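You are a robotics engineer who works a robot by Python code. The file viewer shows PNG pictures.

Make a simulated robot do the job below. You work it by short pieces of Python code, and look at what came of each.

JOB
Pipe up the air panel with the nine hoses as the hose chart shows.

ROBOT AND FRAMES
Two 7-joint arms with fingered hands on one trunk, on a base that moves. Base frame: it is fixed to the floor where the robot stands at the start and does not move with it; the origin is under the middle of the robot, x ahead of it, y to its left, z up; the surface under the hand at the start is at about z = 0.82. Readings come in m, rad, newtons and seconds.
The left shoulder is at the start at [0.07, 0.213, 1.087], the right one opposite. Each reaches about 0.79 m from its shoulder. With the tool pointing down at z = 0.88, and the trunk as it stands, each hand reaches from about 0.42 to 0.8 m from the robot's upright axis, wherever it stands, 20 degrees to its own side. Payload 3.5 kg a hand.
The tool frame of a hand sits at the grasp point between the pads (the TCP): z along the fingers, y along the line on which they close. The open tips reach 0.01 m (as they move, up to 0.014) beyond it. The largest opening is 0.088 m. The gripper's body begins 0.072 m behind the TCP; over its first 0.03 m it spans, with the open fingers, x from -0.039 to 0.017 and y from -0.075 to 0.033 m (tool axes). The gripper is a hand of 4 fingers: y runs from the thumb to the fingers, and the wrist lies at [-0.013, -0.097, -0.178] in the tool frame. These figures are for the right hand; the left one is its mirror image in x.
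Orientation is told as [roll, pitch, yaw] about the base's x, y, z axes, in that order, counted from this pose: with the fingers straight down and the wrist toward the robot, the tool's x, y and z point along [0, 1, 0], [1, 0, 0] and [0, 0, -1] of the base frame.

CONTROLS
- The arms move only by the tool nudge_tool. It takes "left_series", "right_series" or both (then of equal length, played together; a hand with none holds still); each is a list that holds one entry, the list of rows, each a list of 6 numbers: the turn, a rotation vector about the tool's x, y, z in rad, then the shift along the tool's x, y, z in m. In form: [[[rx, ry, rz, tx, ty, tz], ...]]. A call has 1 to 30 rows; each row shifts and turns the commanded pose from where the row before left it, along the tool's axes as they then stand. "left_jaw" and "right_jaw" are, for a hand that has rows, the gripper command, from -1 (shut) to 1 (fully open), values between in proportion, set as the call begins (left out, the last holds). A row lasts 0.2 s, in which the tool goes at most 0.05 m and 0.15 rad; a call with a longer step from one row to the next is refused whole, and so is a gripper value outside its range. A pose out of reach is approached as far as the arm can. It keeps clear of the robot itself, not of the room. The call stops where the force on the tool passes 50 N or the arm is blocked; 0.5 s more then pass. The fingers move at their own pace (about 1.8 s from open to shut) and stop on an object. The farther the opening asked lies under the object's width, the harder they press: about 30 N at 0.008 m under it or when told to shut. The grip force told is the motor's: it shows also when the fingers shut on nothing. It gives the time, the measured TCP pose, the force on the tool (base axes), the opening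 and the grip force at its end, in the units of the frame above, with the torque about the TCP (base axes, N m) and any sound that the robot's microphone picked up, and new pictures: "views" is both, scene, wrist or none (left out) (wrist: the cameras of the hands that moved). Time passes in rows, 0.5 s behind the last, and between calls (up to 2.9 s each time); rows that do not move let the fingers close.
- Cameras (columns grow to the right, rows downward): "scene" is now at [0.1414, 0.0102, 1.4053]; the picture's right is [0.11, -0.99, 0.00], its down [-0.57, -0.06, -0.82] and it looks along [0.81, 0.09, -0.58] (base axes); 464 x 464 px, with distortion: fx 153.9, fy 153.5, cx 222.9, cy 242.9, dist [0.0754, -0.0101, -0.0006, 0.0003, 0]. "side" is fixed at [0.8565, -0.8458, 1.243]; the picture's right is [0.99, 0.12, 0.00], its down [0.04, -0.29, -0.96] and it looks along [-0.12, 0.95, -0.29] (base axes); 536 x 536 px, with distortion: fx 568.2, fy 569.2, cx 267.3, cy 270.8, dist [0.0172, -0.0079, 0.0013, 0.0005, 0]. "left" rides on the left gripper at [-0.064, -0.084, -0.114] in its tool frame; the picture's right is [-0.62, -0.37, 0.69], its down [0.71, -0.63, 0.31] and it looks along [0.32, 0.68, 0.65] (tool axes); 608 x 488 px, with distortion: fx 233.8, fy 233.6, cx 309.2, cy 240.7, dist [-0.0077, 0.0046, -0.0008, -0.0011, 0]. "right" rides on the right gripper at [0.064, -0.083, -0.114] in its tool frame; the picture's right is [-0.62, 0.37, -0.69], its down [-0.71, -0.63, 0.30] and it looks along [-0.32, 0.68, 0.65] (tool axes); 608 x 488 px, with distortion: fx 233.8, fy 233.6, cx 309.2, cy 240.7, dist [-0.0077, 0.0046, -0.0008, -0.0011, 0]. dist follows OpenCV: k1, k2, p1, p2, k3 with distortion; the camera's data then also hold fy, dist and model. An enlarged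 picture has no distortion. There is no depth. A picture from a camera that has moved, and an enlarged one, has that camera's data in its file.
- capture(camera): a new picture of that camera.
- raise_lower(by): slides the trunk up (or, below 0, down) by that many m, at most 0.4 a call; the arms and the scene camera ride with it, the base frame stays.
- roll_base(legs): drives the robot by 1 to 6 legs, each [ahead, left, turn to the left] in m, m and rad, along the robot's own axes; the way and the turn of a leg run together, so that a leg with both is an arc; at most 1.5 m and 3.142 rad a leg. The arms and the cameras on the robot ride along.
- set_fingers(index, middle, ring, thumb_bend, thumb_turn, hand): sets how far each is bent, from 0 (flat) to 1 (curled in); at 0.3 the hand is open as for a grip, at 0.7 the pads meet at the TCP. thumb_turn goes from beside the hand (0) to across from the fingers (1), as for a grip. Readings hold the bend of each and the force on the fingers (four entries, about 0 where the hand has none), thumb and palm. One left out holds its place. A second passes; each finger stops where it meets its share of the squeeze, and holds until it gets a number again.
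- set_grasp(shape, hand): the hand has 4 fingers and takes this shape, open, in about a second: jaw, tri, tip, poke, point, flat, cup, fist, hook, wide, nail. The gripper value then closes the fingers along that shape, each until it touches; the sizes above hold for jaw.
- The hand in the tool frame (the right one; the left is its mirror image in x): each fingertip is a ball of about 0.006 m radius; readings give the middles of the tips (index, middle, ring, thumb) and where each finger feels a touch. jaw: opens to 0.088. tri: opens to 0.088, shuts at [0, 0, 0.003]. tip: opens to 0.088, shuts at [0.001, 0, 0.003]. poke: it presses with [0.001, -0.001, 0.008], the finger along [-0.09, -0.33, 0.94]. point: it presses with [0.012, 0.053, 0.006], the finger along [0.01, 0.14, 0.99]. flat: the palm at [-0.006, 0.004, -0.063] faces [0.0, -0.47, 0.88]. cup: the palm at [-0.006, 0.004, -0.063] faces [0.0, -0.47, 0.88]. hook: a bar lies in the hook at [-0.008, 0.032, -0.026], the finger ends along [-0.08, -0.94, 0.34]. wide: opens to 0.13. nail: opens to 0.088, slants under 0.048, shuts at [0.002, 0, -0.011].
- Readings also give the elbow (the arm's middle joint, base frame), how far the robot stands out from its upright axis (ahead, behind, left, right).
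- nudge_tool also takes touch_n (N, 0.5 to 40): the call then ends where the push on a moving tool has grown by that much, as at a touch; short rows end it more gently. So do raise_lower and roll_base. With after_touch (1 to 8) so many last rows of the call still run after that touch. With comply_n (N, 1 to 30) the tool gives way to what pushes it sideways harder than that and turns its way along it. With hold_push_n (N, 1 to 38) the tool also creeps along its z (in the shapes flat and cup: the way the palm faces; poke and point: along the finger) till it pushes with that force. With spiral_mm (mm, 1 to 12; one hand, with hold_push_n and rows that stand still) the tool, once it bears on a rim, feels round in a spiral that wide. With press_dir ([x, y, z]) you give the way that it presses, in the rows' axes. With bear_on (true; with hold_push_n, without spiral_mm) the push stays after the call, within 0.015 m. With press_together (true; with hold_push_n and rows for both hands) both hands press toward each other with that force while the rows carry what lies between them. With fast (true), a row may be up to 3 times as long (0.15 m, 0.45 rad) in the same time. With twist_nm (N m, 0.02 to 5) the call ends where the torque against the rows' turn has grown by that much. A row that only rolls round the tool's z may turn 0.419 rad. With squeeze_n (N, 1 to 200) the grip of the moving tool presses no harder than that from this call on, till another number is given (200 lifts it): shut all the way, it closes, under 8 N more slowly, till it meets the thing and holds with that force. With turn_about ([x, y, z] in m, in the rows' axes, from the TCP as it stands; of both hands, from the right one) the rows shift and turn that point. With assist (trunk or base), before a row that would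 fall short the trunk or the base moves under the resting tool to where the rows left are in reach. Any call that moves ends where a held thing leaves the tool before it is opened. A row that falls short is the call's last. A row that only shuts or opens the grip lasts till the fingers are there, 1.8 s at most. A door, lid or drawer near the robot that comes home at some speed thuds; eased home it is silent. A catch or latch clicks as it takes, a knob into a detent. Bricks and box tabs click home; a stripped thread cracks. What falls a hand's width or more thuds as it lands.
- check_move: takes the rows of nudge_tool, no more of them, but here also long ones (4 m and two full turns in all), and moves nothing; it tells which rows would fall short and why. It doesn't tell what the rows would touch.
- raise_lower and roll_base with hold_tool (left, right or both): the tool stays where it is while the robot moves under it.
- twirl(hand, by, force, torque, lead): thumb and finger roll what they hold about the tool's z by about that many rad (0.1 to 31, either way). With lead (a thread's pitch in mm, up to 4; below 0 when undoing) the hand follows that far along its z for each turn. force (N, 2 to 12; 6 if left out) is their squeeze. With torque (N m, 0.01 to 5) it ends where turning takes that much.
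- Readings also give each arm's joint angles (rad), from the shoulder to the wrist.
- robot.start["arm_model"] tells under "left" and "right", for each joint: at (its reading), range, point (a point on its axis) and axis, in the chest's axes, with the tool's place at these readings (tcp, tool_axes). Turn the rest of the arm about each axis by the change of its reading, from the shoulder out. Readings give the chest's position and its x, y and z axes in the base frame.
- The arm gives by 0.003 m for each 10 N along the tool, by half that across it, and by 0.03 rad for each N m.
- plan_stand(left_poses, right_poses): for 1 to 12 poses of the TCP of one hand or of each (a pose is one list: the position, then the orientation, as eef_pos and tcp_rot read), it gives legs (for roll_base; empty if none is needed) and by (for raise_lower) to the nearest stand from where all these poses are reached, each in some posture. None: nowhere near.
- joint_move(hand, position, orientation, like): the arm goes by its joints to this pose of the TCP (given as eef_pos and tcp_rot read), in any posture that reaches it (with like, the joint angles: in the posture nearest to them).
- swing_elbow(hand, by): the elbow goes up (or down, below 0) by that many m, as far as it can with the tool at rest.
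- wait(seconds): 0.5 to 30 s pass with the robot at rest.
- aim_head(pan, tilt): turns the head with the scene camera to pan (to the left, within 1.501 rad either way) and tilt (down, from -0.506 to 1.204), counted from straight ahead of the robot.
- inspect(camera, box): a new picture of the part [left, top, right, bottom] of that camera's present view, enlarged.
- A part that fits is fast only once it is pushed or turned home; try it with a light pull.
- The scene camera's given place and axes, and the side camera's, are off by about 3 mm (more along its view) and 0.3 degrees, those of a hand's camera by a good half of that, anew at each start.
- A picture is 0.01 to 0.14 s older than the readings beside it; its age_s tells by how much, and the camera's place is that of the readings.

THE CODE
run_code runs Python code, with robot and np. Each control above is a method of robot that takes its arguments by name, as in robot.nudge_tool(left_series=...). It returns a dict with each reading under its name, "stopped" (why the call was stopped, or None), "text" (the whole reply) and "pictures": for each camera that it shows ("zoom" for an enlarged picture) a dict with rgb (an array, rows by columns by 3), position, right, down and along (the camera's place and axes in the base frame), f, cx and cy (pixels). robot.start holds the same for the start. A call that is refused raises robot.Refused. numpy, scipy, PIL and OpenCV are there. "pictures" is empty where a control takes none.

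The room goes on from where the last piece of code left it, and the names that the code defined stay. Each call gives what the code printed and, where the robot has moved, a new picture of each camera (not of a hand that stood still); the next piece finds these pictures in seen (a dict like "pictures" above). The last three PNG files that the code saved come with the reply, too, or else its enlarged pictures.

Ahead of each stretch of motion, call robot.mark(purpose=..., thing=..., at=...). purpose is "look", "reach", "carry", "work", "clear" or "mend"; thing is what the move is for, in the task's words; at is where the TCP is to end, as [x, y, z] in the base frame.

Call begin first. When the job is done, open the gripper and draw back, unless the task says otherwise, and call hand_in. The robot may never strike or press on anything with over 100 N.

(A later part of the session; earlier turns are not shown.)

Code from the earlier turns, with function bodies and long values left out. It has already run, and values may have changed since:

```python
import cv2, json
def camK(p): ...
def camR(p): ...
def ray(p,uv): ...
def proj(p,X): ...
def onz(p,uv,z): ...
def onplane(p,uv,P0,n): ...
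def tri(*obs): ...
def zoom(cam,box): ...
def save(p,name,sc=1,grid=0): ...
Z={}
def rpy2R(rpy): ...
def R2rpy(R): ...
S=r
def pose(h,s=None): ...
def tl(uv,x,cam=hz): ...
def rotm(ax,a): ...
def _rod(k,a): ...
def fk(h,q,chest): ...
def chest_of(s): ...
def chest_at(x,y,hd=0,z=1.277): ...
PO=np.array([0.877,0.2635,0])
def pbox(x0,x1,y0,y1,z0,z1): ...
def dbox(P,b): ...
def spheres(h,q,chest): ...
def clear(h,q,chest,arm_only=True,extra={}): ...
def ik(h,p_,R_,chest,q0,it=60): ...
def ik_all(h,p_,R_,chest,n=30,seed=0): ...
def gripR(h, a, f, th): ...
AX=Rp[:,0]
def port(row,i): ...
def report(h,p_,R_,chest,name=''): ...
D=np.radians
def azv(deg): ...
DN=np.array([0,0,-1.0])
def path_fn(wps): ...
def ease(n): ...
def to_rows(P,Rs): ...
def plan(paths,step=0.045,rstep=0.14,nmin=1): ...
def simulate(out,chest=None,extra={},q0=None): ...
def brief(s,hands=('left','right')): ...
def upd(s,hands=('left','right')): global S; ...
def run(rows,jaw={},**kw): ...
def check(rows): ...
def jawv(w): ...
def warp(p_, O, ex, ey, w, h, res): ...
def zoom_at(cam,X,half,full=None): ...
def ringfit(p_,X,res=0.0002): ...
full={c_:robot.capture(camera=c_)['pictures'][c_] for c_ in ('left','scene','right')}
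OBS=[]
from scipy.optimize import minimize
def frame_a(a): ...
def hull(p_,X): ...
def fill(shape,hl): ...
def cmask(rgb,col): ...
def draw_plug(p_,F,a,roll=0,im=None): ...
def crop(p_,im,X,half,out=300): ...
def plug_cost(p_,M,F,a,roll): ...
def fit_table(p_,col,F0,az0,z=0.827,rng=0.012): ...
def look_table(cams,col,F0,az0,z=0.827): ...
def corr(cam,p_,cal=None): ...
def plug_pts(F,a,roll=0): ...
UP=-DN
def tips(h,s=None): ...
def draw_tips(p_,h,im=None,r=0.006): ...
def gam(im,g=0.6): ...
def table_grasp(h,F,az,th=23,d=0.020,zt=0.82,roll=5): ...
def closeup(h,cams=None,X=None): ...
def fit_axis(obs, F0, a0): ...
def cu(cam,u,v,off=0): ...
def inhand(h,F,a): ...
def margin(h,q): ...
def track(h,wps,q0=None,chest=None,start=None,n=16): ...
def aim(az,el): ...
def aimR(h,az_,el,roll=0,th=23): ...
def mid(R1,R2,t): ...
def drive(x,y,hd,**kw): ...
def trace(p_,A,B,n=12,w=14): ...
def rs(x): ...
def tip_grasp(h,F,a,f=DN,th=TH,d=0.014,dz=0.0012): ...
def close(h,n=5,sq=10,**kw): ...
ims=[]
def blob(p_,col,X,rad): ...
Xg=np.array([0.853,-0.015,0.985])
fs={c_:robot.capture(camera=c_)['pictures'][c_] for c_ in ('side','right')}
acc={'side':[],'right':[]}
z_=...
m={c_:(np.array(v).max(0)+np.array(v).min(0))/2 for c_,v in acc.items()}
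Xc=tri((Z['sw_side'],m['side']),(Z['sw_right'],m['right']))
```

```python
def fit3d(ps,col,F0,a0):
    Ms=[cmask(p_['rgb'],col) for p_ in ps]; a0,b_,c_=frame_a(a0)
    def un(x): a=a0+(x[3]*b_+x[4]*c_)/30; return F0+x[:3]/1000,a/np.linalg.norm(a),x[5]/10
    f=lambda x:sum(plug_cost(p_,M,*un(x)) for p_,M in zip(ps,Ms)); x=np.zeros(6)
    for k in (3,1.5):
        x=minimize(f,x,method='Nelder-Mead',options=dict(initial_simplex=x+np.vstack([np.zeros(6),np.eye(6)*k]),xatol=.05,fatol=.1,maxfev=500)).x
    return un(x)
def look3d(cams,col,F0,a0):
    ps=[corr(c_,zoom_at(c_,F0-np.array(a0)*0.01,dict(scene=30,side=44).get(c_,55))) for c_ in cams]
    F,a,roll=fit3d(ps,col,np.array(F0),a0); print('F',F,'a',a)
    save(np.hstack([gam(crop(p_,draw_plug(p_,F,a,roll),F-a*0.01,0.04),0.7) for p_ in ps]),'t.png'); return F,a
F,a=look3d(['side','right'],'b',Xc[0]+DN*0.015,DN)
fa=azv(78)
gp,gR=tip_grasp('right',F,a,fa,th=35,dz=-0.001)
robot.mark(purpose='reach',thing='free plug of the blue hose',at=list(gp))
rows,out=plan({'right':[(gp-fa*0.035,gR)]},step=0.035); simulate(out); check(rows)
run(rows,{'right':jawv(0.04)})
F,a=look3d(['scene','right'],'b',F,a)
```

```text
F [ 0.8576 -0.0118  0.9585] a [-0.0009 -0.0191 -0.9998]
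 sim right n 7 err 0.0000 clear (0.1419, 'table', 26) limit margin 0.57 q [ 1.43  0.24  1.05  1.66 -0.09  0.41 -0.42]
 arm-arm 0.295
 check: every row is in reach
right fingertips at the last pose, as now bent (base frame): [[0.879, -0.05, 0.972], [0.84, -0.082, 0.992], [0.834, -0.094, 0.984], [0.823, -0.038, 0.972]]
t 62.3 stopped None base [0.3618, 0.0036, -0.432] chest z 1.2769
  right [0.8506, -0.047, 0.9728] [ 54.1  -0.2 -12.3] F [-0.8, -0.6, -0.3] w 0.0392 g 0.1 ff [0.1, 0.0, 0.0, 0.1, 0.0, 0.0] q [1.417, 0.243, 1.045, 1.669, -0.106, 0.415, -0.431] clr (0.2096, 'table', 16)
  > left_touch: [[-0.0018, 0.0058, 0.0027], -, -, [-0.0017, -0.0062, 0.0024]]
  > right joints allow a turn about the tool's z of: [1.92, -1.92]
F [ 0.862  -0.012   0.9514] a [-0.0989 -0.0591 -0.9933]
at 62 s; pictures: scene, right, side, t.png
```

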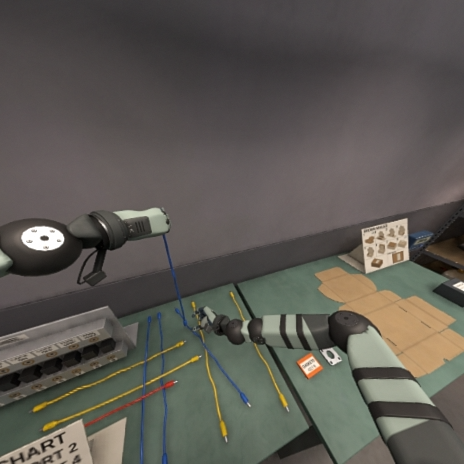

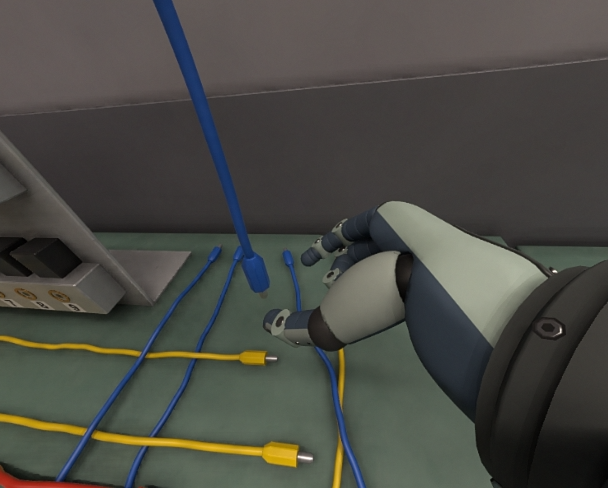

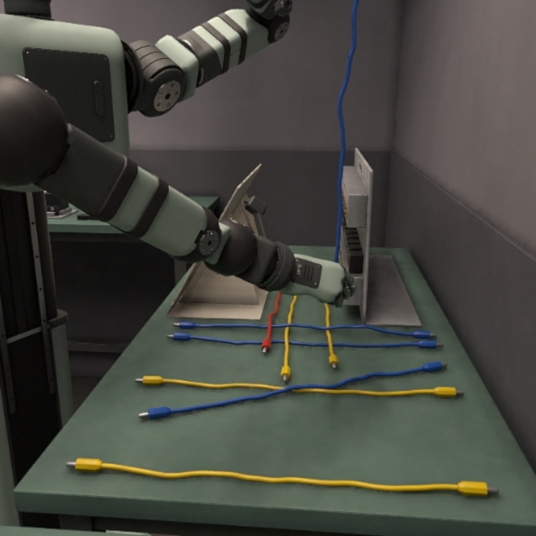

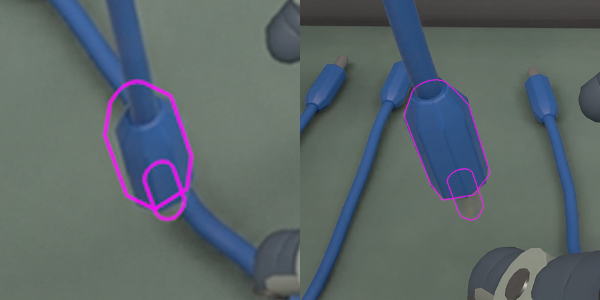

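```python
print(S['left_fingertips'],S['left_finger forces'],S['left_width'],S['left_eef_pos'])
Fp=np.array([0.8576,-0.0118,0.9585])
zr=zoom_at('right',Fp,55); M=cmask(zr['rgb'],'b')
f=lambda x:plug_cost(zr,M,np.array([x[0]/1000,x[1]/1000,0.9585+(S['left_eef_pos'][2]-1.4186)]),np.array([0,-0.02,-1]),x[2])
x0=np.array([857.6,-11.8,0]); x=minimize(f,x0,method='Nelder-Mead',options=dict(initial_simplex=x0+np.vstack([np.zeros(3),np.diag([2,2,.3])]))).x; print(x)
closeup('left',['left','scene'])
```

```text
[[-0.0011, 0.0091, 0.004], [0.0066, -0.0023, -0.0485], [0.0208, -0.0031, -0.0561], [-0.003, -0.0109, 0.002]] [10.0, 0.0, 0.0, 0.0, 10.1, 0.0] 0.0086 [0.8815, -0.0177, 1.4192]
[859.591  -13.7253   0.3364]
at 62 s; pictures: t.png
```

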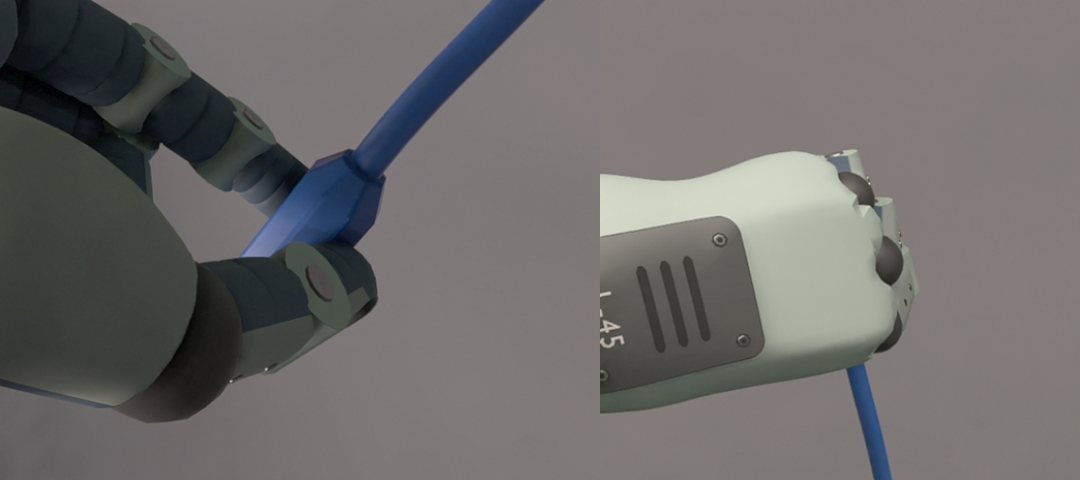

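```python
F=np.array([0.859,-0.013,0.959]); a=np.array([0,-0.02,-1.0]); a/=np.linalg.norm(a)
gp,gR=tip_grasp('right',F,a,fa,th=35,dz=-0.0005)
rows,out=plan({'right':[(gp,gR)]},step=0.015)
run(rows,{'right':jawv(0.03)})
print((pose('right')[0]-gp)*1000)
close('right',n=6,sq=24)
print(S['right_fingertips'])
closeup('right',['right','scene','left'])
```

```text
t 63.7 stopped None base [0.3618, 0.0036, -0.432] chest z 1.2769
  right [0.8585, -0.015, 0.9746] [ 53.6  -0.1 -11.7] F [-0.4, 0.2, 0.3] w 0.0269 g 0.1 ff [0.1, 0.0, 0.1, 0.0, 0.0, 0.0] q [1.414, 0.147, 1.07, 1.611, -0.058, 0.443, -0.387] clr (0.2134, 'table', 16)
  > left_touch: [[-0.002, 0.0057, 0.003], -, -, [-0.0026, -0.0076, 0.0024]]
  > right joints allow a turn about the tool's z of: [1.745, -1.745]
[-0.0333 -0.1115  0.2382]
t 66.5 stopped None base [0.3618, 0.0036, -0.432] chest z 1.2769
  right [0.8584, -0.0151, 0.9748] [ 53.6  -0.1 -11.7] F [0.0, 0.4, 0.8] w 0.0007 g 20.8 ff [5.9, 0.0, 0.1, 0.0, 2.7, 0.0] q [1.414, 0.148, 1.07, 1.611, -0.058, 0.442, -0.387] clr (0.2134, 'table', 16)
  > left_mean force: [-0.12, 0.09, -0.52]
  > left_touch: [[-0.0004, 0.0071, 0.003], -, -, [-0.0016, -0.0074, 0.002]]
  > right_mean force: [0.07, -0.13, 0.11]
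  > right_touch: [[0.0011, 0.0049, -0.0148], -, -, [-0.002, -0.0062, -0.0163]]
  > right joints allow a turn about the tool's z of: [1.745, -1.745]
[[0.0019, 0.0001, 0.002], [-0.0078, -0.0023, -0.0496], [-0.0215, -0.004, -0.0554], [-0.0034, -0.0039, 0.0004]]
at 67 s; pictures: scene, right, side, t.png
```

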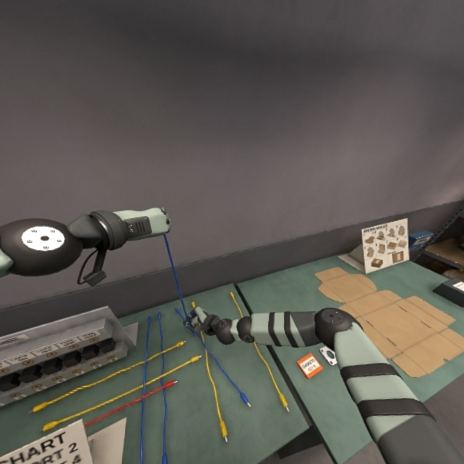

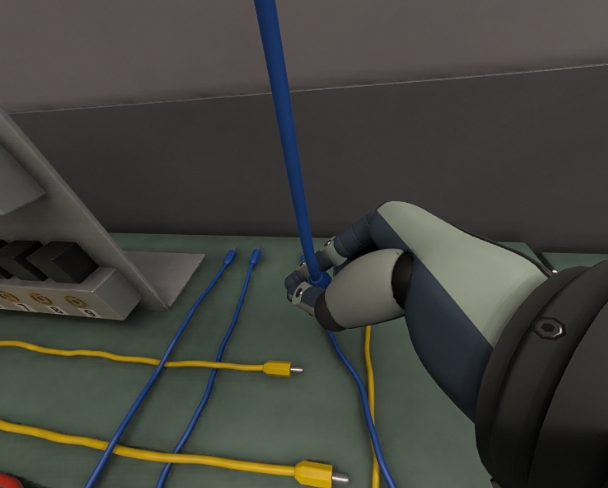

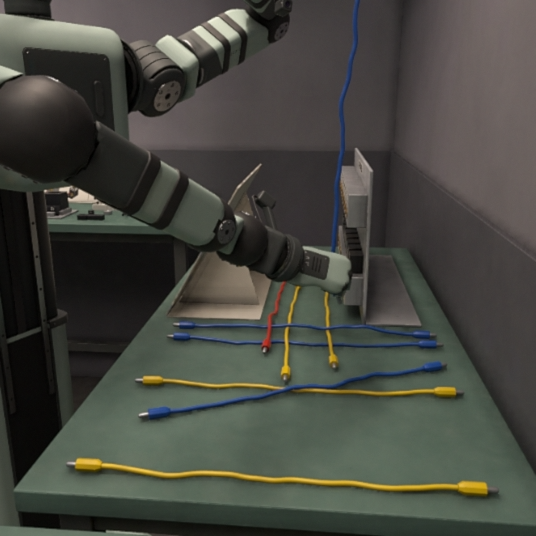

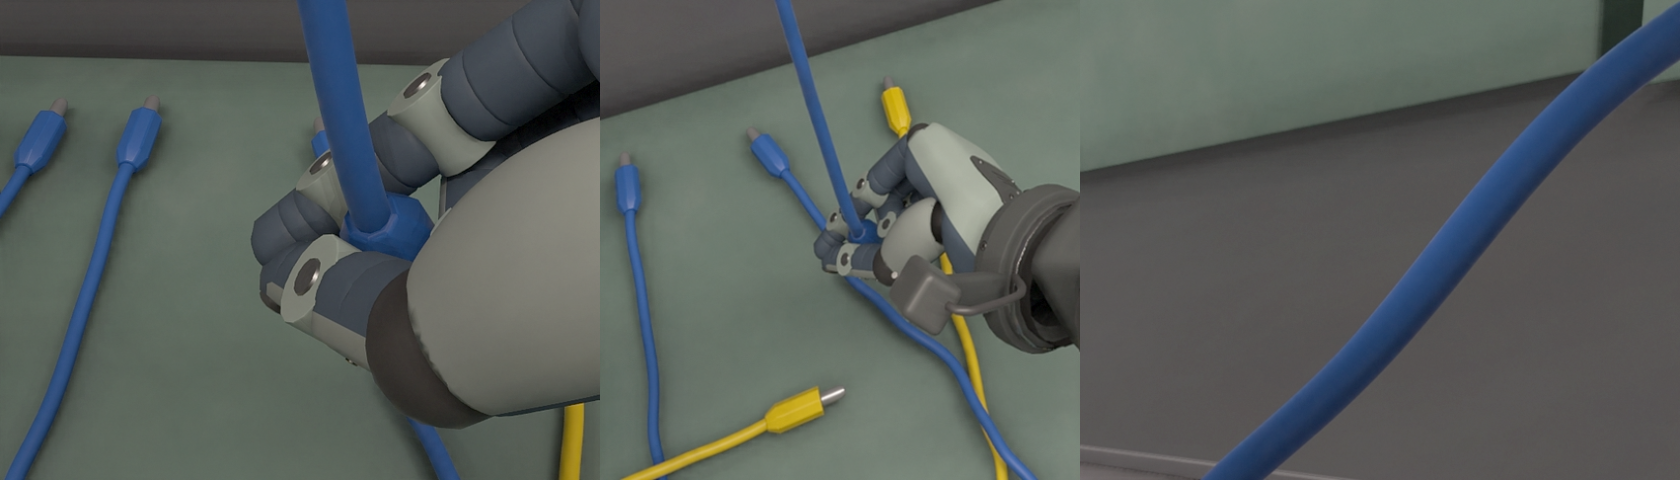

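```python
robot.mark(purpose='mend',thing='free plug of the blue hose',at=list(gp))
p_,R_=pose('right')
rows,out=plan({'right':[(p_+fa*0.014,R_)]},step=0.005); run(rows)
upd(robot.nudge_tool(right_series=[[[0]*6]*2],right_jaw=jawv(0.034)),('right',))
rows,out=plan({'right':[(gp,gR)]},step=0.006); run(rows)
print(S['right_fingertips'])
ims=[]
fr_=robot.capture(camera='right')['pictures']['right']
for k in range(6):
    z_=zoom_at('right',pose('right')[0],50,fr_); ims.append(cv2.resize(gam(draw_tips(z_,'right'),0.7),None,fx=0.5,fy=0.5,interpolation=cv2.INTER_AREA))
save(np.vstack([np.hstack(ims[:3]),np.hstack(ims[3:])]),'t.png')
```

```text
t 67.8 stopped None base [0.3618, 0.0036, -0.432] chest z 1.2769
  right [0.8613, -0.0029, 0.9744] [ 53.6  -0.1 -11.7] F [0.3, 0.3, -0.2] w 0.0007 g 23.6 ff [8.7, 0.1, 0.0, 0.0, 3.5, 0.1] q [1.407, 0.105, 1.079, 1.583, -0.044, 0.456, -0.374] clr (0.2134, 'table', 16)
  > left_touch: [[-0.0009, 0.0069, 0.0034], -, -, [-0.0011, -0.0072, 0.0022]]
  > right_touch: [[0.0013, 0.0062, -0.0159], -, -, [-0.0039, -0.006, -0.017]]
  > right joints allow a turn about the tool's z of: [1.571, -1.745]
t 70.0 stopped None base [0.3618, 0.0036, -0.432] chest z 1.2769
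  right [0.8612, -0.0029, 0.9744] [ 53.6  -0.1 -11.7] F [-0.2, 0.1, 0.1] w 0.0317 g 0.1 ff [0.0, 0.0, 0.0, 0.0, 0.0, 0.0] q [1.407, 0.105, 1.077, 1.583, -0.045, 0.456, -0.374] clr (0.2129, 'table', 16)
  > left_mean force: [0.03, -0.17, -0.7]
  > left_touch: [[-0.0014, 0.007, 0.0026], -, -, [-0.0011, -0.0073, 0.0025]]
  > right_mean force: [0.15, -0.07, 0.12]
  > right joints allow a turn about the tool's z of: [1.571, -1.745]
t 71.2 stopped None base [0.3618, 0.0036, -0.432] chest z 1.2769
  right [0.8585, -0.013, 0.975] [ 54.   -0.5 -11.9] F [0.7, -0.3, -0.2] w 0.0318 g 0.1 ff [0.1, 0.1, 0.1, 0.0, 0.0, 0.0] q [1.41, 0.138, 1.063, 1.606, -0.077, 0.449, -0.394] clr (0.2116, 'table', 16)
  > left_touch: [[-0.0023, 0.0072, 0.0025], -, -, [-0.0009, -0.0069, 0.0018]]
  > right joints allow a turn about the tool's z of: [1.745, -1.745]
[[-0.0001, 0.0229, 0.0042], [-0.0074, -0.003, -0.0398], [-0.0213, -0.0057, -0.0466], [0.0, -0.023, 0.0017]]
at 71 s; pictures: scene, right, side, t.png
```

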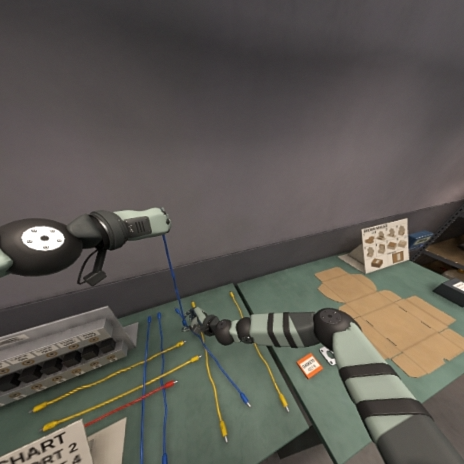

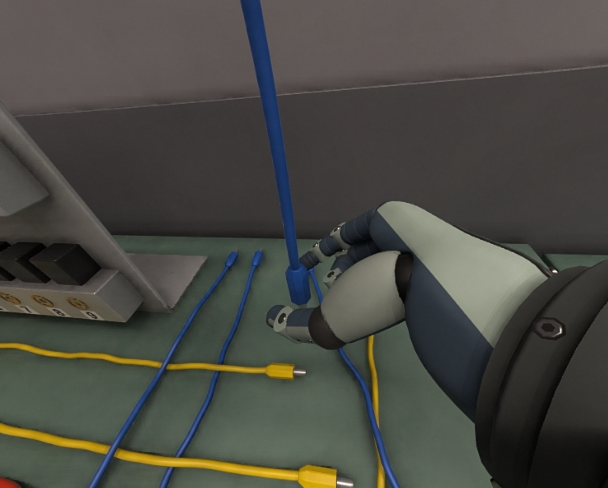

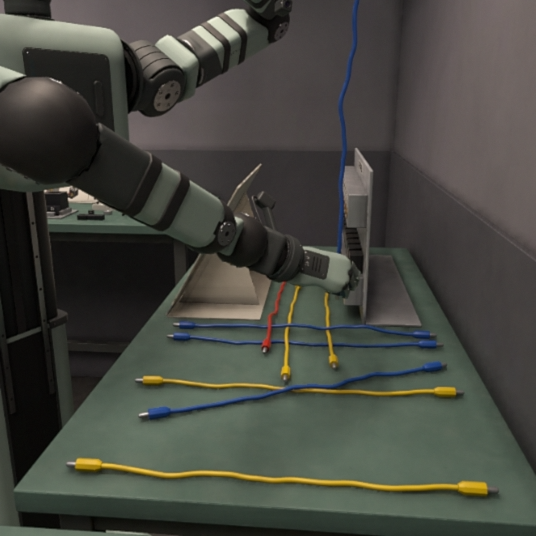

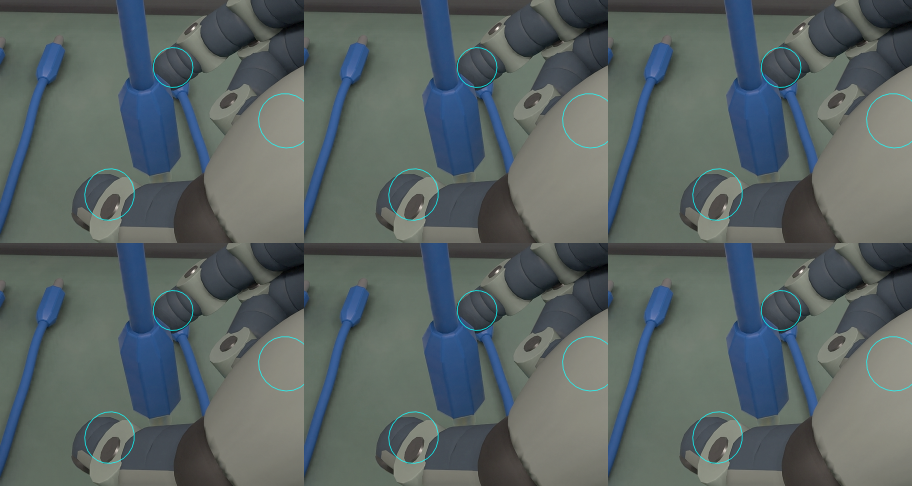

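```python
zr=zoom_at('right',pose('right')[0],55); M=cmask(zr['rgb'],'b')
zs=zoom('side',[300,170,390,260]); Ms=cmask(zs['rgb'],'b')
v_=480; us=np.where(Ms[v_]>0.5)[0]; print('side hose',us.min(),us.max(),onplane(zs,((us.min()+us.max())/2,v_),[0,-0.013,0],[0,1,0]))
for zF in (0.957,0.9595,0.962):
    f=lambda x:plug_cost(zr,M,np.array([x[0]/1000,x[1]/1000,zF]),np.array([0,-0.02,-1]),x[2])
    x0=np.array([859,-13,0]); r_=minimize(f,x0,method='Nelder-Mead',options=dict(initial_simplex=x0+np.vstack([np.zeros(3),np.diag([2,2,.3])]))); x=r_.x
    Fx=np.array([x[0]/1000,x[1]/1000,zF]); c_=tips('right')[[0,3]].mean(0); d=Fx-c_
    print(zF,x,r_.fun,'along f %.1f  along y %.1f  F below tips %.1f'%(d@fa*1000,d@pose('right')[1][:,1]*1000,-d[2]*1000))
save(gam(draw_tips(zr,'right',draw_plug(zr,Fx,np.array([0,-0.02,-1]),x[2])),0.7),'t.png')
```

```text
side hose 221 242 [ 0.8616 -0.013   1.0262]
0.957 [862.1703 -11.7132  -0.3032] -467.73131451762947 along f -0.3  along y 3.2  F below tips 16.2
0.9595 [860.4995 -12.373   -0.3018] -446.97516382394195 along f -1.3  along y 1.7  F below tips 13.7
0.962 [858.9523 -13.0579   0.7464] -424.977568464504 along f -2.3  along y 0.4  F below tips 11.2
at 71 s; pictures: t.png
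```

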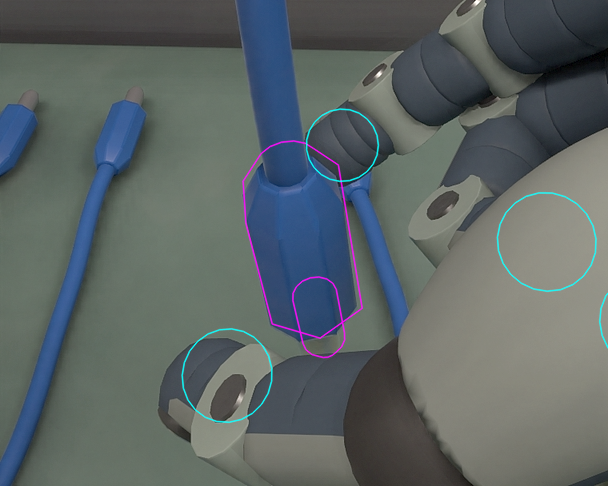

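```python
def plug_cost(p_,M,F,a,roll):
    body,stem,hose=plug_pts(F,a,roll); sh=M.shape
    B=np.maximum(fill(sh,hull(p_,body)),fill(sh,hull(p_,hose)))
    if (p_['position']-F)@a>0: B=B*(1-fill(sh,hull(p_,stem)))
    if '_k' not in p_: p_['_k']=(np.linalg.norm(F-p_['position'])/p_['f'])**2*1e6
    return float((B*(1-2*M)).sum())*p_['_k']
def cmask(rgb,col):
    f=cv2.GaussianBlur(rgb.astype(np.float32),(0,0),1.0); r_,g_,b_=f[...,0],f[...,1],f[...,2]; s=r_+g_+b_+20
    v={'b':(b_-(r_+g_)/2)/s-0.04,'y':((r_+g_)/2-b_)/s-0.10,'r':(r_-(g_+b_)/2)/s-0.05}[col]
    return np.clip((v-0.07)/0.12,0,1)
M=cmask(zr['rgb'],'b')
for zF in (0.951,0.954,0.957,0.960):
    f=lambda x:plug_cost(zr,M,np.array([x[0]/1000,x[1]/1000,zF]),np.array([0,-0.02,-1]),x[2])
    x0=np.array([862+(0.957-zF)*650,-11.7+(0.957-zF)*270,-0.3]); r_=minimize(f,x0,method='Nelder-Mead',options=dict(initial_simplex=x0+np.vstack([np.zeros(3),np.diag([1,1,.3])]))); x=r_.x
    Fx=np.array([x[0]/1000,x[1]/1000,zF]); d=Fx-c_
    print(zF,x,r_.fun,'along f %.1f  along y %.1f  F below tips %.1f'%(d@fa*1000,d@pose('right')[1][:,1]*1000,-d[2]*1000))
    if zF==0.957: im=gam(draw_tips(zr,'right',draw_plug(zr,Fx,np.array([0,-0.02,-1]),x[2])),0.7)
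save(np.hstack([im,np.repeat((M*255).astype(np.uint8)[...,None],3,2)]),'t.png')
```

```text
0.951 [866.8603  -9.891   -0.2728] -472.54456190918586 along f 2.4  along y 7.4  F below tips 22.2
0.954 [864.4308 -10.8494  -0.3059] -479.5368222624143 along f 1.0  along y 5.2  F below tips 19.2
0.957 [862.1348 -11.7426  -0.3035] -477.5044040681479 along f -0.4  along y 3.2  F below tips 16.2
0.96 [860.1329 -12.5374  -0.3066] -468.70364729666574 along f -1.6  along y 1.4  F below tips 13.2
at 71 s; pictures: t.png
```

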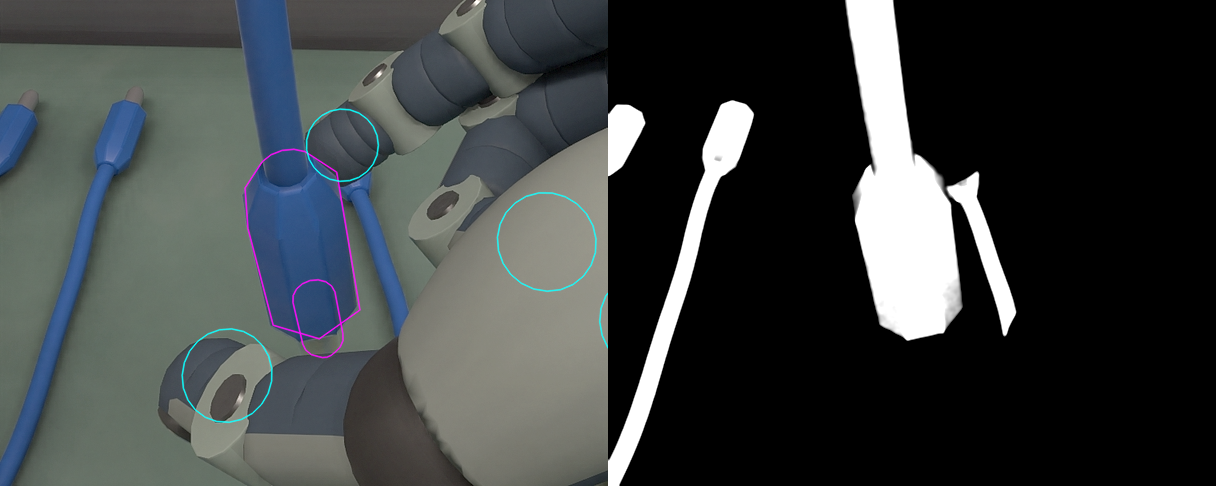

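```python
p_,R_=pose('right')
rows,out=plan({'right':[(p_+R_[:,1]*0.0035+DN*0.0025-fa*0.001,R_)]},step=0.003); run(rows,{'right':jawv(0.022)})
close('right',n=4,sq=6)
print(S['right_fingertips'])
closeup('right',['right','scene'])
```

```text
t 72.1 stopped None base [0.3618, 0.0036, -0.432] chest z 1.2769
  right [0.8605, -0.0141, 0.9724] [ 54.   -0.5 -11.9] F [0.3, -0.1, -0.6] w 0.0236 g 0.0 ff [0.0, 0.0, 0.1, 0.0, 0.0, 0.1] q [1.405, 0.138, 1.058, 1.59, -0.084, 0.435, -0.396] clr (0.2084, 'table', 16)
  > left_touch: [[-0.0024, 0.0073, 0.0028], -, -, [-0.0017, -0.007, 0.0019]]
  > right joints allow a turn about the tool's z of: [1.745, -1.745]
t 74.1 stopped None base [0.3618, 0.0036, -0.432] chest z 1.2769
  right [0.8607, -0.0144, 0.9727] [ 54.   -0.5 -11.9] F [-0.1, 0.3, 0.1] w 0.0099 g 5.8 ff [4.6, 0.0, 0.0, 0.0, 4.6, 0.1] q [1.405, 0.138, 1.058, 1.59, -0.082, 0.435, -0.396] clr (0.2083, 'table', 16)
  > left_mean force: [-0.14, 0.04, -0.49]
  > left_touch: [[-0.0019, 0.0061, 0.003], -, -, [-0.0018, -0.0075, 0.0023]]
  > right_mean force: [-0.14, 0.07, -0.1]
  > right_touch: [[-0.0006, 0.0069, 0.0023], -, -, [-0.0016, -0.0065, 0.0009]]
  > right joints allow a turn about the tool's z of: [1.745, -1.745]
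[[0.0006, 0.0099, 0.0037], [-0.0066, -0.0029, -0.0483], [-0.0215, -0.0055, -0.0525], [-0.0005, -0.0101, 0.0021]]
at 74 s; pictures: scene, right, side, t.png
```

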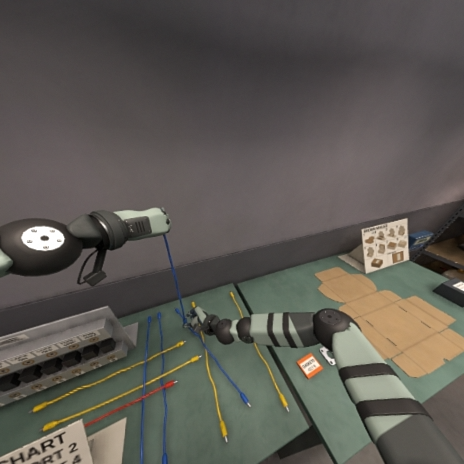

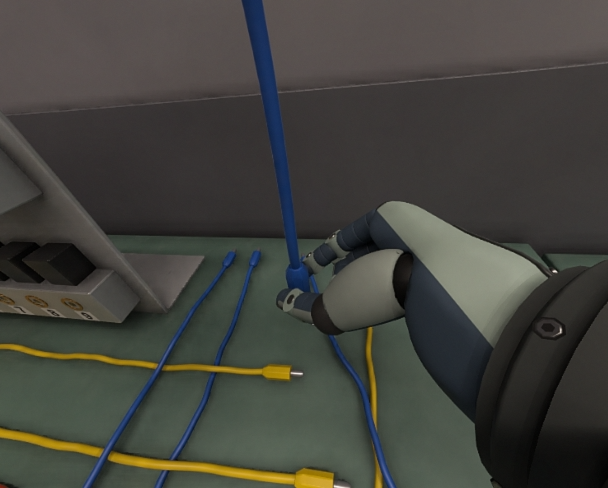

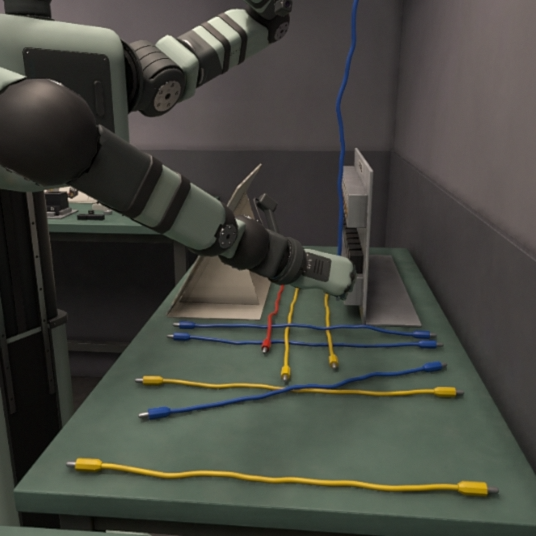

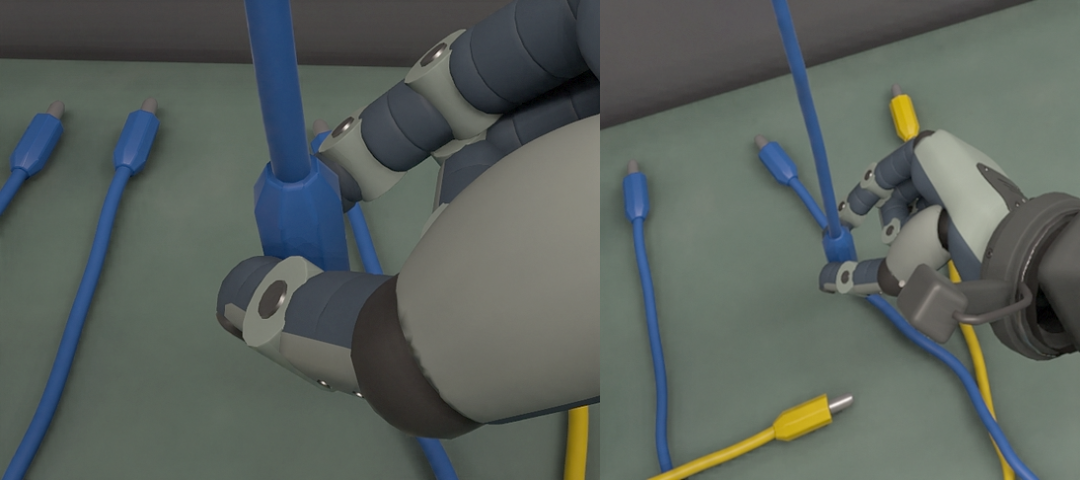

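```python
close('right',n=2,sq=10)
print(S['right_fingertips'])
def rel(ahead,left,z):
    bx,by,bh=S['robot x, y, heading']; return np.array([bx,by,0])+rotm([0,0,1],bh)@np.array([ahead,left,z])
hd=np.degrees(S['robot x, y, heading'][2])
CL=(rel(0.52,0.13,1.20),aimR('left',hd,0,0,22)); CR=(rel(0.52,-0.11,1.20),aimR('right',hd,0,0,35))
robot.mark(purpose='carry',thing='blue hose for SEAT CHECK to port 3',at=list(port('L',3)-AX*0.014))
pr,Rr_=pose('right')
rows,out=plan({'left':[CL],'right':[(pr*0.5+CR[0]*0.5+UP*0.03,mid(Rr_,CR[1],0.5)),CR]},step=0.03,rstep=0.12); simulate(out); check(rows)
print(np.linalg.norm(out['left'][0]-out['right'][0],axis=1).round(3))
```

```text
t 74.7 stopped None base [0.3618, 0.0036, -0.432] chest z 1.2769
  right [0.8607, -0.0143, 0.9726] [ 54.   -0.5 -11.9] F [0.7, -0.7, 0.2] w 0.0102 g 10.3 ff [8.0, 0.1, 0.1, 0.0, 7.9, 0.1] q [1.405, 0.138, 1.058, 1.588, -0.082, 0.435, -0.396] clr (0.2082, 'table', 16)
  > left_mean force: [-0.18, 0.15, -0.49]
  > left_touch: [[-0.0014, 0.0056, 0.0029], -, -, [-0.0023, -0.0074, 0.0028]]
  > right_mean force: [-0.19, -0.42, -0.28]
  > right_touch: [[0.0002, 0.0062, 0.0009], -, -, [-0.0002, -0.0072, 0.0005]]
  > right joints allow a turn about the tool's z of: [1.745, -1.745]
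[[0.0006, 0.0097, 0.0029], [-0.0069, -0.002, -0.0485], [-0.0218, -0.004, -0.0554], [-0.0005, -0.0101, 0.0021]]
 sim left n 19 err 0.0002 clear (0.1789, 'chart', 0) limit margin 0.23 q [ 2.12  0.85  1.33  1.79  0.87 -0.43 -2.05]
 sim right n 19 err 0.0001 clear (0.1406, 'table', 26) limit margin 0.42 q [ 2.54  0.69  0.66  2.01  0.24 -0.23 -1.89]
 arm-arm 0.102
 check: every row is in reach
left fingertips at the last pose, as now bent (base frame): [[0.883, -0.104, 1.195], [0.878, -0.089, 1.247], [0.888, -0.093, 1.258], [0.891, -0.086, 1.196]]
right fingertips at the last pose, as now bent (base frame): [[0.793, -0.306, 1.198], [0.768, -0.306, 1.245], [0.774, -0.312, 1.258], [0.786, -0.324, 1.199]]
[0.447 0.436 0.415 0.383 0.353 0.325 0.299 0.275 0.254 0.237 0.223 0.212 0.205 0.202 0.203 0.208 0.216 0.227 0.235 0.24 ]
at 75 s; pictures: scene, side
```

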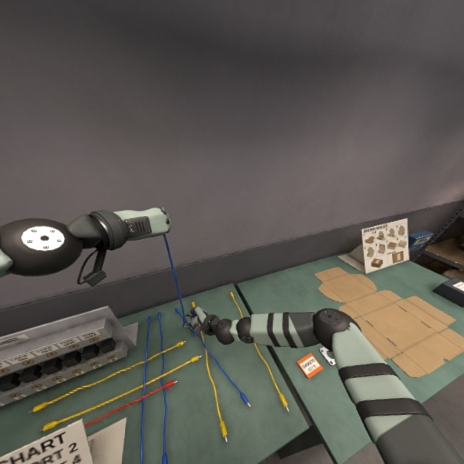

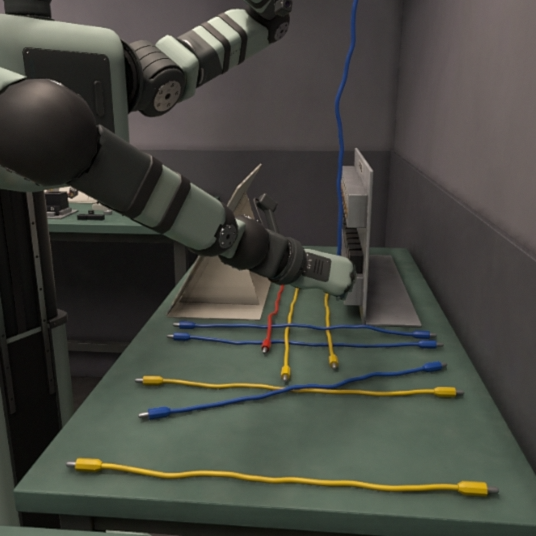

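```python
run(rows)
print(S['left_fingertips'],S['right_fingertips'])
```

```text
t 79.7 stopped None base [0.3618, 0.0036, -0.432] chest z 1.2777
  left [0.8879, -0.0949, 1.1994] [  21.7   -0.1 -114.9] F [-0.1, -0.1, 0.0] w 0.0093 g 10.4 ff [9.6, 0.1, 0.1, 0.0, 9.6, 0.1] q [2.11, 0.862, 1.353, 1.805, 0.887, -0.429, -2.054] clr (0.1791, 'chart', 0)
  right [0.7893, -0.3136, 1.1996] [-35.    0.1  65.3] F [-0.8, 0.2, -0.4] w 0.0099 g 10.1 ff [7.6, 0.0, 0.0, 0.1, 7.5, 0.0] q [2.534, 0.707, 0.698, 2.018, 0.276, -0.218, -1.895] clr (0.4316, 'wall', 16)
  > left_touch: [[-0.0019, 0.0057, 0.0032], -, -, [-0.0019, -0.007, 0.0025]]
  > right_touch: [[0.0, 0.0061, 0.0011], -, -, [-0.0004, -0.006, 0.0007]]
  > left joints allow a turn about the tool's z of: [1.92, -5.236]
  > right joints allow a turn about the tool's z of: [1.222, -1.745]
[[-0.002, 0.0083, 0.0026], [0.0066, -0.0023, -0.0485], [0.0208, -0.0031, -0.0561], [-0.0016, -0.0103, 0.0008]] [[0.0006, 0.0097, 0.0029], [-0.0069, -0.002, -0.0485], [-0.0218, -0.0033, -0.0555], [0.0012, -0.0099, 0.0021]]
at 80 s; pictures: scene, right, left, side
```

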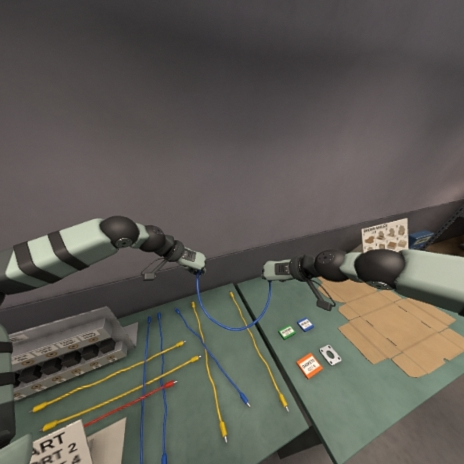

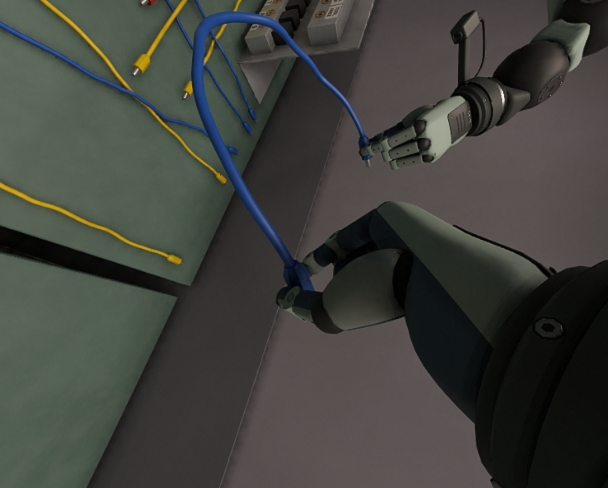

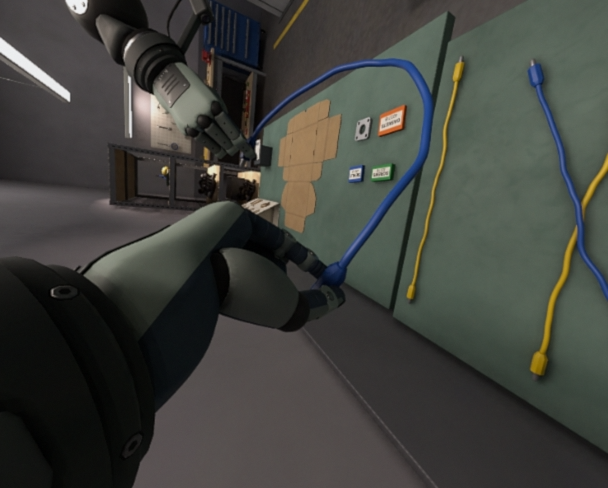

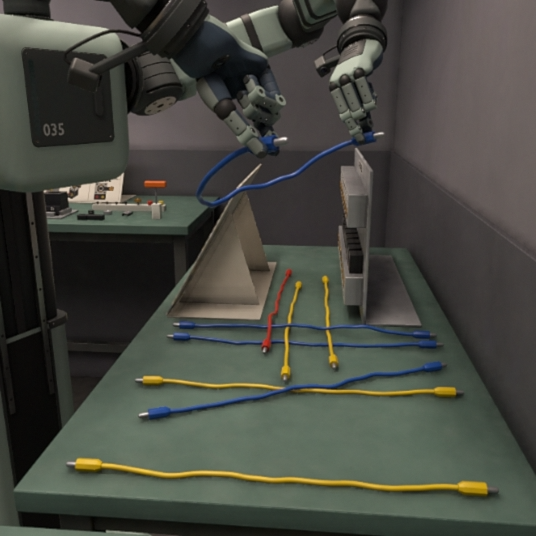

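```python
LM={'Y5n':('y',[0.561,-0.2945],183),'Y5f':('y',[1.031,-0.282],3),'Y4n':('y',[0.570,-0.083],183),'Y4f':('y',[1.038,-0.064],5),'B3n':('b',[0.608,-0.174],205),'B3f':('b',[1.032,0.026],25),
    'B2n':('b',[0.566,0.0885],181),'B2f':('b',[1.037,0.111],3),'B1n':('b',[0.562,0.147],181),'B1f':('b',[1.033,0.151],0),'Y1r':('y',[0.862,0.008],-88),'Y2r':('y',[0.787,-0.045],-88),
    'Y1l':('y',[0.833,0.478],92),'Y2l':('y',[0.774,0.423],92),'Rl':('r',[0.741,0.527],92)}
RAYS=[]   # (cam, position, R, direction in camera axes, landmark)
def add_ray(cam,p_,X,name):
    Rc=camR(p_); v=Rc@(X-p_['position']); RAYS.append((cam,np.array(p_['position']),Rc.T,v/np.linalg.norm(v),name))
def inview(p_,X,m=25):
    c_=camR(p_)@(X-p_['position']); 
    if c_[2]<0.03 or np.hypot(c_[0],c_[1])/c_[2]>1.9: return False
    u,v=proj(p_,X); H,W=p_['rgb'].shape[:2]; return m<u<W-m and m<v<H-m
def iou(p_,col,F,a):
    M=cmask(p_['rgb'],col); body,stem,hose=plug_pts(F,a,0); B=fill(M.shape,hull(p_,body))
    if (p_['position']-F)@a>0: B=B*(1-fill(M.shape,hull(p_,stem)))
    return float((B*M).sum()/max(B.sum(),1))
def sight_plugs(cams,names=None,pics=None):
    for cam in cams:
        fu=robot.capture(camera=cam)['pictures'][cam] if pics is None else pics[cam]; L=[]
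        for n in names or LM:
            col,xy,az_=LM[n]; F0=np.r_[xy,0.8275]
            if not inview(fu,F0): continue
            z_=zoom_at(cam,F0,dict(scene=30,side=44).get(cam,45),fu) if pics is None else fu
            F,a_,c_=fit_table(z_,col,F0,az_,0.8275,rng=0.008); q=iou(z_,col,F,azv(a_))
            if q>0.86 and abs(a_-az_)<12: add_ray(cam,z_,F-azv(a_)*0.013,n); L.append('%s(%.1f,%.1f,%.0f)'%(n,*(F-F0)[:2]*1000,a_))
        print(cam,' '.join(L))
def sight_ports(cams,minsc=0.62):
    for cam in cams:
        fu=robot.capture(camera=cam)['pictures'][cam]; L=[]
        for row in 'UL':
            for i in range(1,10):
                X0=port(row,i); v=X0-fu['position']; v/=np.linalg.norm(v)
                if not inview(fu,X0,12) or v@AX<0.2: continue
                z_=zoom_at(cam,X0,dict(scene=30).get(cam,45),fu); X,sc_,im=ringfit(corr(cam,z_),X0)
                d=(X-X0)*1000
                if sc_>minsc and np.abs(d).max()<8.5:
                    o_,v=ray(z_,proj(corr(cam,z_),X)); add_ray(cam,z_,o_+v,row+str(i)); L.append('%s%d(%.1f,%.1f)'%(row,i,d[1],d[2]))
        print(cam,' '.join(L))
for cam,row,i,(o_,v) in OBS:
    X=onplane(full[cam],proj(full[cam],o_+v),PO,AX)
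    if np.abs(X-port(row,i)).max()<0.0085: add_ray(cam,full[cam],o_+v,row+str(i))
sight_plugs(['side','scene','left','right']); sight_ports(['scene','right','left'])
def up2(p_,k=3):
    q=dict(p_); q['rgb']=cv2.resize(p_['rgb'],None,fx=k,fy=k,interpolation=cv2.INTER_CUBIC); q['f']=p_['f']*k; q['fy']=p_.get('fy',p_['f'])*k; q['cx']=(p_['cx']+.5)*k-.5; q['cy']=(p_['cy']+.5)*k-.5; q.pop('_k',None); return q
sight_plugs(['right'],['B1n','B2n','Y4n','Y1r','Y2r','B1f','B2f','B3f'],{'right':up2(Z['r_hoses'],2)})
sight_plugs(['left'],['B1f','B2f','Y1l','Y2l','Rl'],{'left':Z['l_p']})
```

```text
side Y5n(0.2,-0.6,183) Y5f(-0.1,0.3,0) Y4n(-0.2,0.1,187) Y4f(0.7,3.2,1) B3n(0.1,-1.3,202) B3f(-1.6,2.3,28) B2f(0.7,1.1,2) Y2r(-1.4,3.5,-86) Y1l(1.5,-3.3,92) Y2l(-0.7,0.9,93) Rl(0.4,-3.9,92)
scene Y5n(-5.0,0.6,184) Y5f(-4.2,1.7,-1) Y4n(-5.3,3.3,186) Y4f(-3.2,6.1,2) B2f(-3.2,4.6,3) Y2r(-6.2,6.8,-87) Y1l(-2.7,6.4,93) Y2l(-4.4,9.6,89)
left Y4f(-1.4,1.9,2)
right Y5f(-2.0,-1.7,0) Y4f(-1.6,2.6,4) B2f(-2.0,-0.9,3) Y2r(-3.3,0.9,-87)
scene U8(8.0,-7.0) U9(7.2,-7.2)
right U9(6.6,-4.4)
left 
right Y4n(-1.3,0.1,186) Y1r(-3.2,4.6,-80)
left
at 80 s; pictures: 323_zoom.png, 324_zoom.png, 325_zoom.png
```

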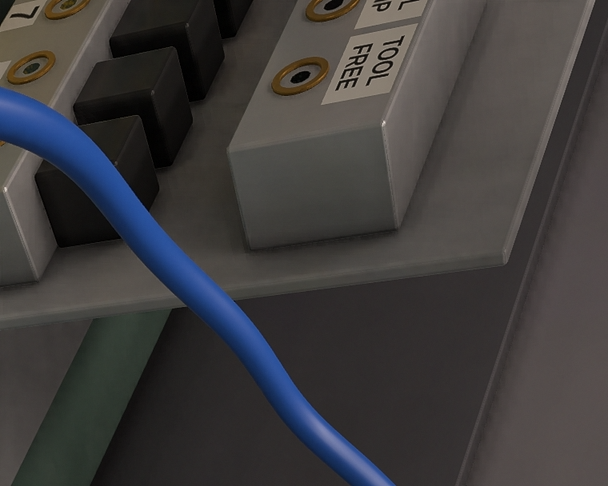

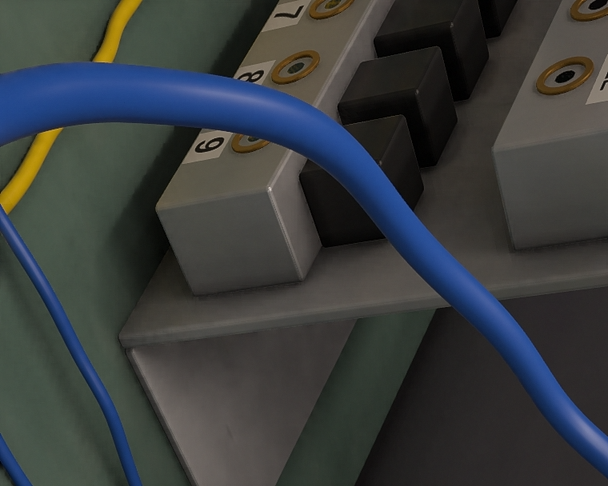

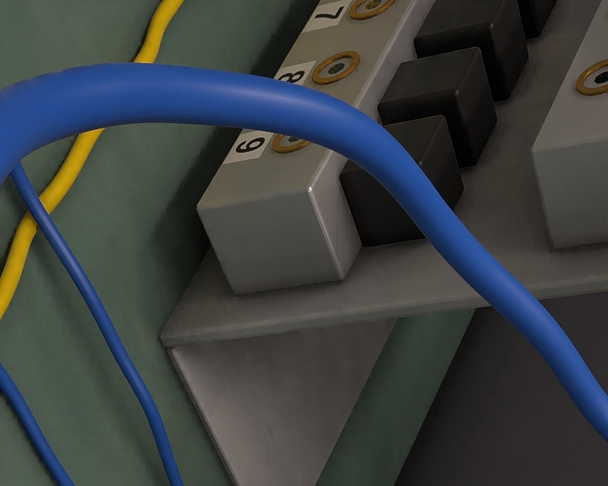

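```python
def plug_pts(F,a,roll=0):
    a,b_,c_=frame_a(a); ci=np.array([np.cos(k*np.pi/8)*b_+np.sin(k*np.pi/8)*c_ for k in range(16)])
    body=np.vstack([F+ci*0.0074,F-a*0.0235+ci*0.0074,F-a*0.0295+ci*0.0043])
    stem=np.vstack([F+ci*0.0035,F+a*0.0115+ci*0.0035,F+a*0.014+ci*0.002])
    hose=np.vstack([F-a*0.0295+ci*0.003,F-a*0.038+ci*0.003])
    return body,stem,hose
RAYS=[r_ for r_ in RAYS if r_[4] not in LM]
sight_plugs(['side','scene','left','right'])
sight_plugs(['right'],['B1n','B2n','Y4n','Y1r','Y2r','B1f','B2f','B3f'],{'right':up2(Z['r_hoses'],2)})
sight_plugs(['left'],['B1f','B2f','Y1l','Y2l','Rl'],{'left':Z['l_p']})
def views(X,cams,half=0.03,out=360,name='t.png',est=None,store='v'):
    ims=[]
    for c_ in cams:
        fu=robot.capture(camera=c_)['pictures'][c_]; dist=np.linalg.norm(X-fu['position'])
        z_=corr(c_,zoom_at(c_,X,max(dict(scene=30,side=40).get(c_,38),fu['f']*half/dist*1.5),fu))
        # a virtual camera that looks straight at X
        o_=z_['position']; al=(X-o_)/np.linalg.norm(X-o_); rt=np.cross(al,UP); rt/=np.linalg.norm(rt); dn=np.cross(al,rt)
        im=warp(z_,X,rt,dn,2*half,2*half,2*half/out*0.99999)
        q=dict(position=o_,right=rt,down=dn,along=al,f=np.linalg.norm(X-o_)/(2*half/out),cx=(out-1)/2,cy=(out-1)/2,rgb=im,src=z_,cam=c_); Z[store+'_'+c_]=q
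        im=gam(im,0.7)
        if est is not None: im=draw_plug(q,*est,im=im)
        for k in range(0,out,20): im[:4+4*(k%100==0),k]=255; im[k,:4+4*(k%100==0)]=255
        ims.append(im)
    im=np.hstack(ims)
    if name: save(im,name)
    return im
def ahead(h,th,s=0.012):
    p_,R_=pose(h); return p_+R_@(np.array([0,0,0.003])+s*np.array([np.cos(D(th))*(1 if h=='left' else -1),0,np.sin(D(th))]))
i1=views(ahead('left',17,0.006),['side','right','left','scene'],name=None,store='vl'); i2=views(ahead('right',30,0.006),['side','left','right','scene'],name=None,store='vr')
save(np.vstack([i1,i2]),'t.png')
```

```text
side Y5n(0.2,-0.5,183) Y5f(-0.1,0.2,0) Y4n(-0.1,0.3,186) Y4f(0.7,3.2,2) B3n(0.1,-1.3,201) B3f(-1.6,2.2,28) B2f(0.7,0.4,1) Y1r(-1.5,2.3,-85) Y2r(-1.4,3.3,-87) Y1l(1.0,-3.2,95) Y2l(-0.3,1.2,92) Rl(0.8,-3.9,91)
scene Y5n(-4.9,1.2,182) Y5f(-4.3,2.1,1) Y4n(-5.3,3.3,186) Y4f(-3.1,6.1,3) B3n(-4.5,0.5,204) B3f(-5.1,5.1,26) B2f(-3.0,4.3,3) B1f(-4.0,8.9,0) Y1r(-5.2,6.0,-84) Y2r(-5.9,6.8,-87) Y1l(-3.1,6.4,94) Y2l(-4.6,9.6,89)
left Y5n(0.3,-2.6,183) Y5f(-2.3,-0.7,0) Y4f(-1.4,2.3,3)
right Y5f(-1.9,-1.8,0) Y4f(-1.6,2.1,4) B2f(-1.9,-0.5,4) B1f(-2.8,3.5,2) Y2r(-3.3,0.9,-87)
right B1n(-0.8,-1.6,182) B2n(0.4,-0.2,182) Y4n(-1.3,0.0,186) Y1r(-3.3,4.7,-80) Y2r(-3.9,5.3,-85)
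left Y1l(2.2,0.2,93) Y2l(0.6,3.9,89)
at 80 s; pictures: t.png
```

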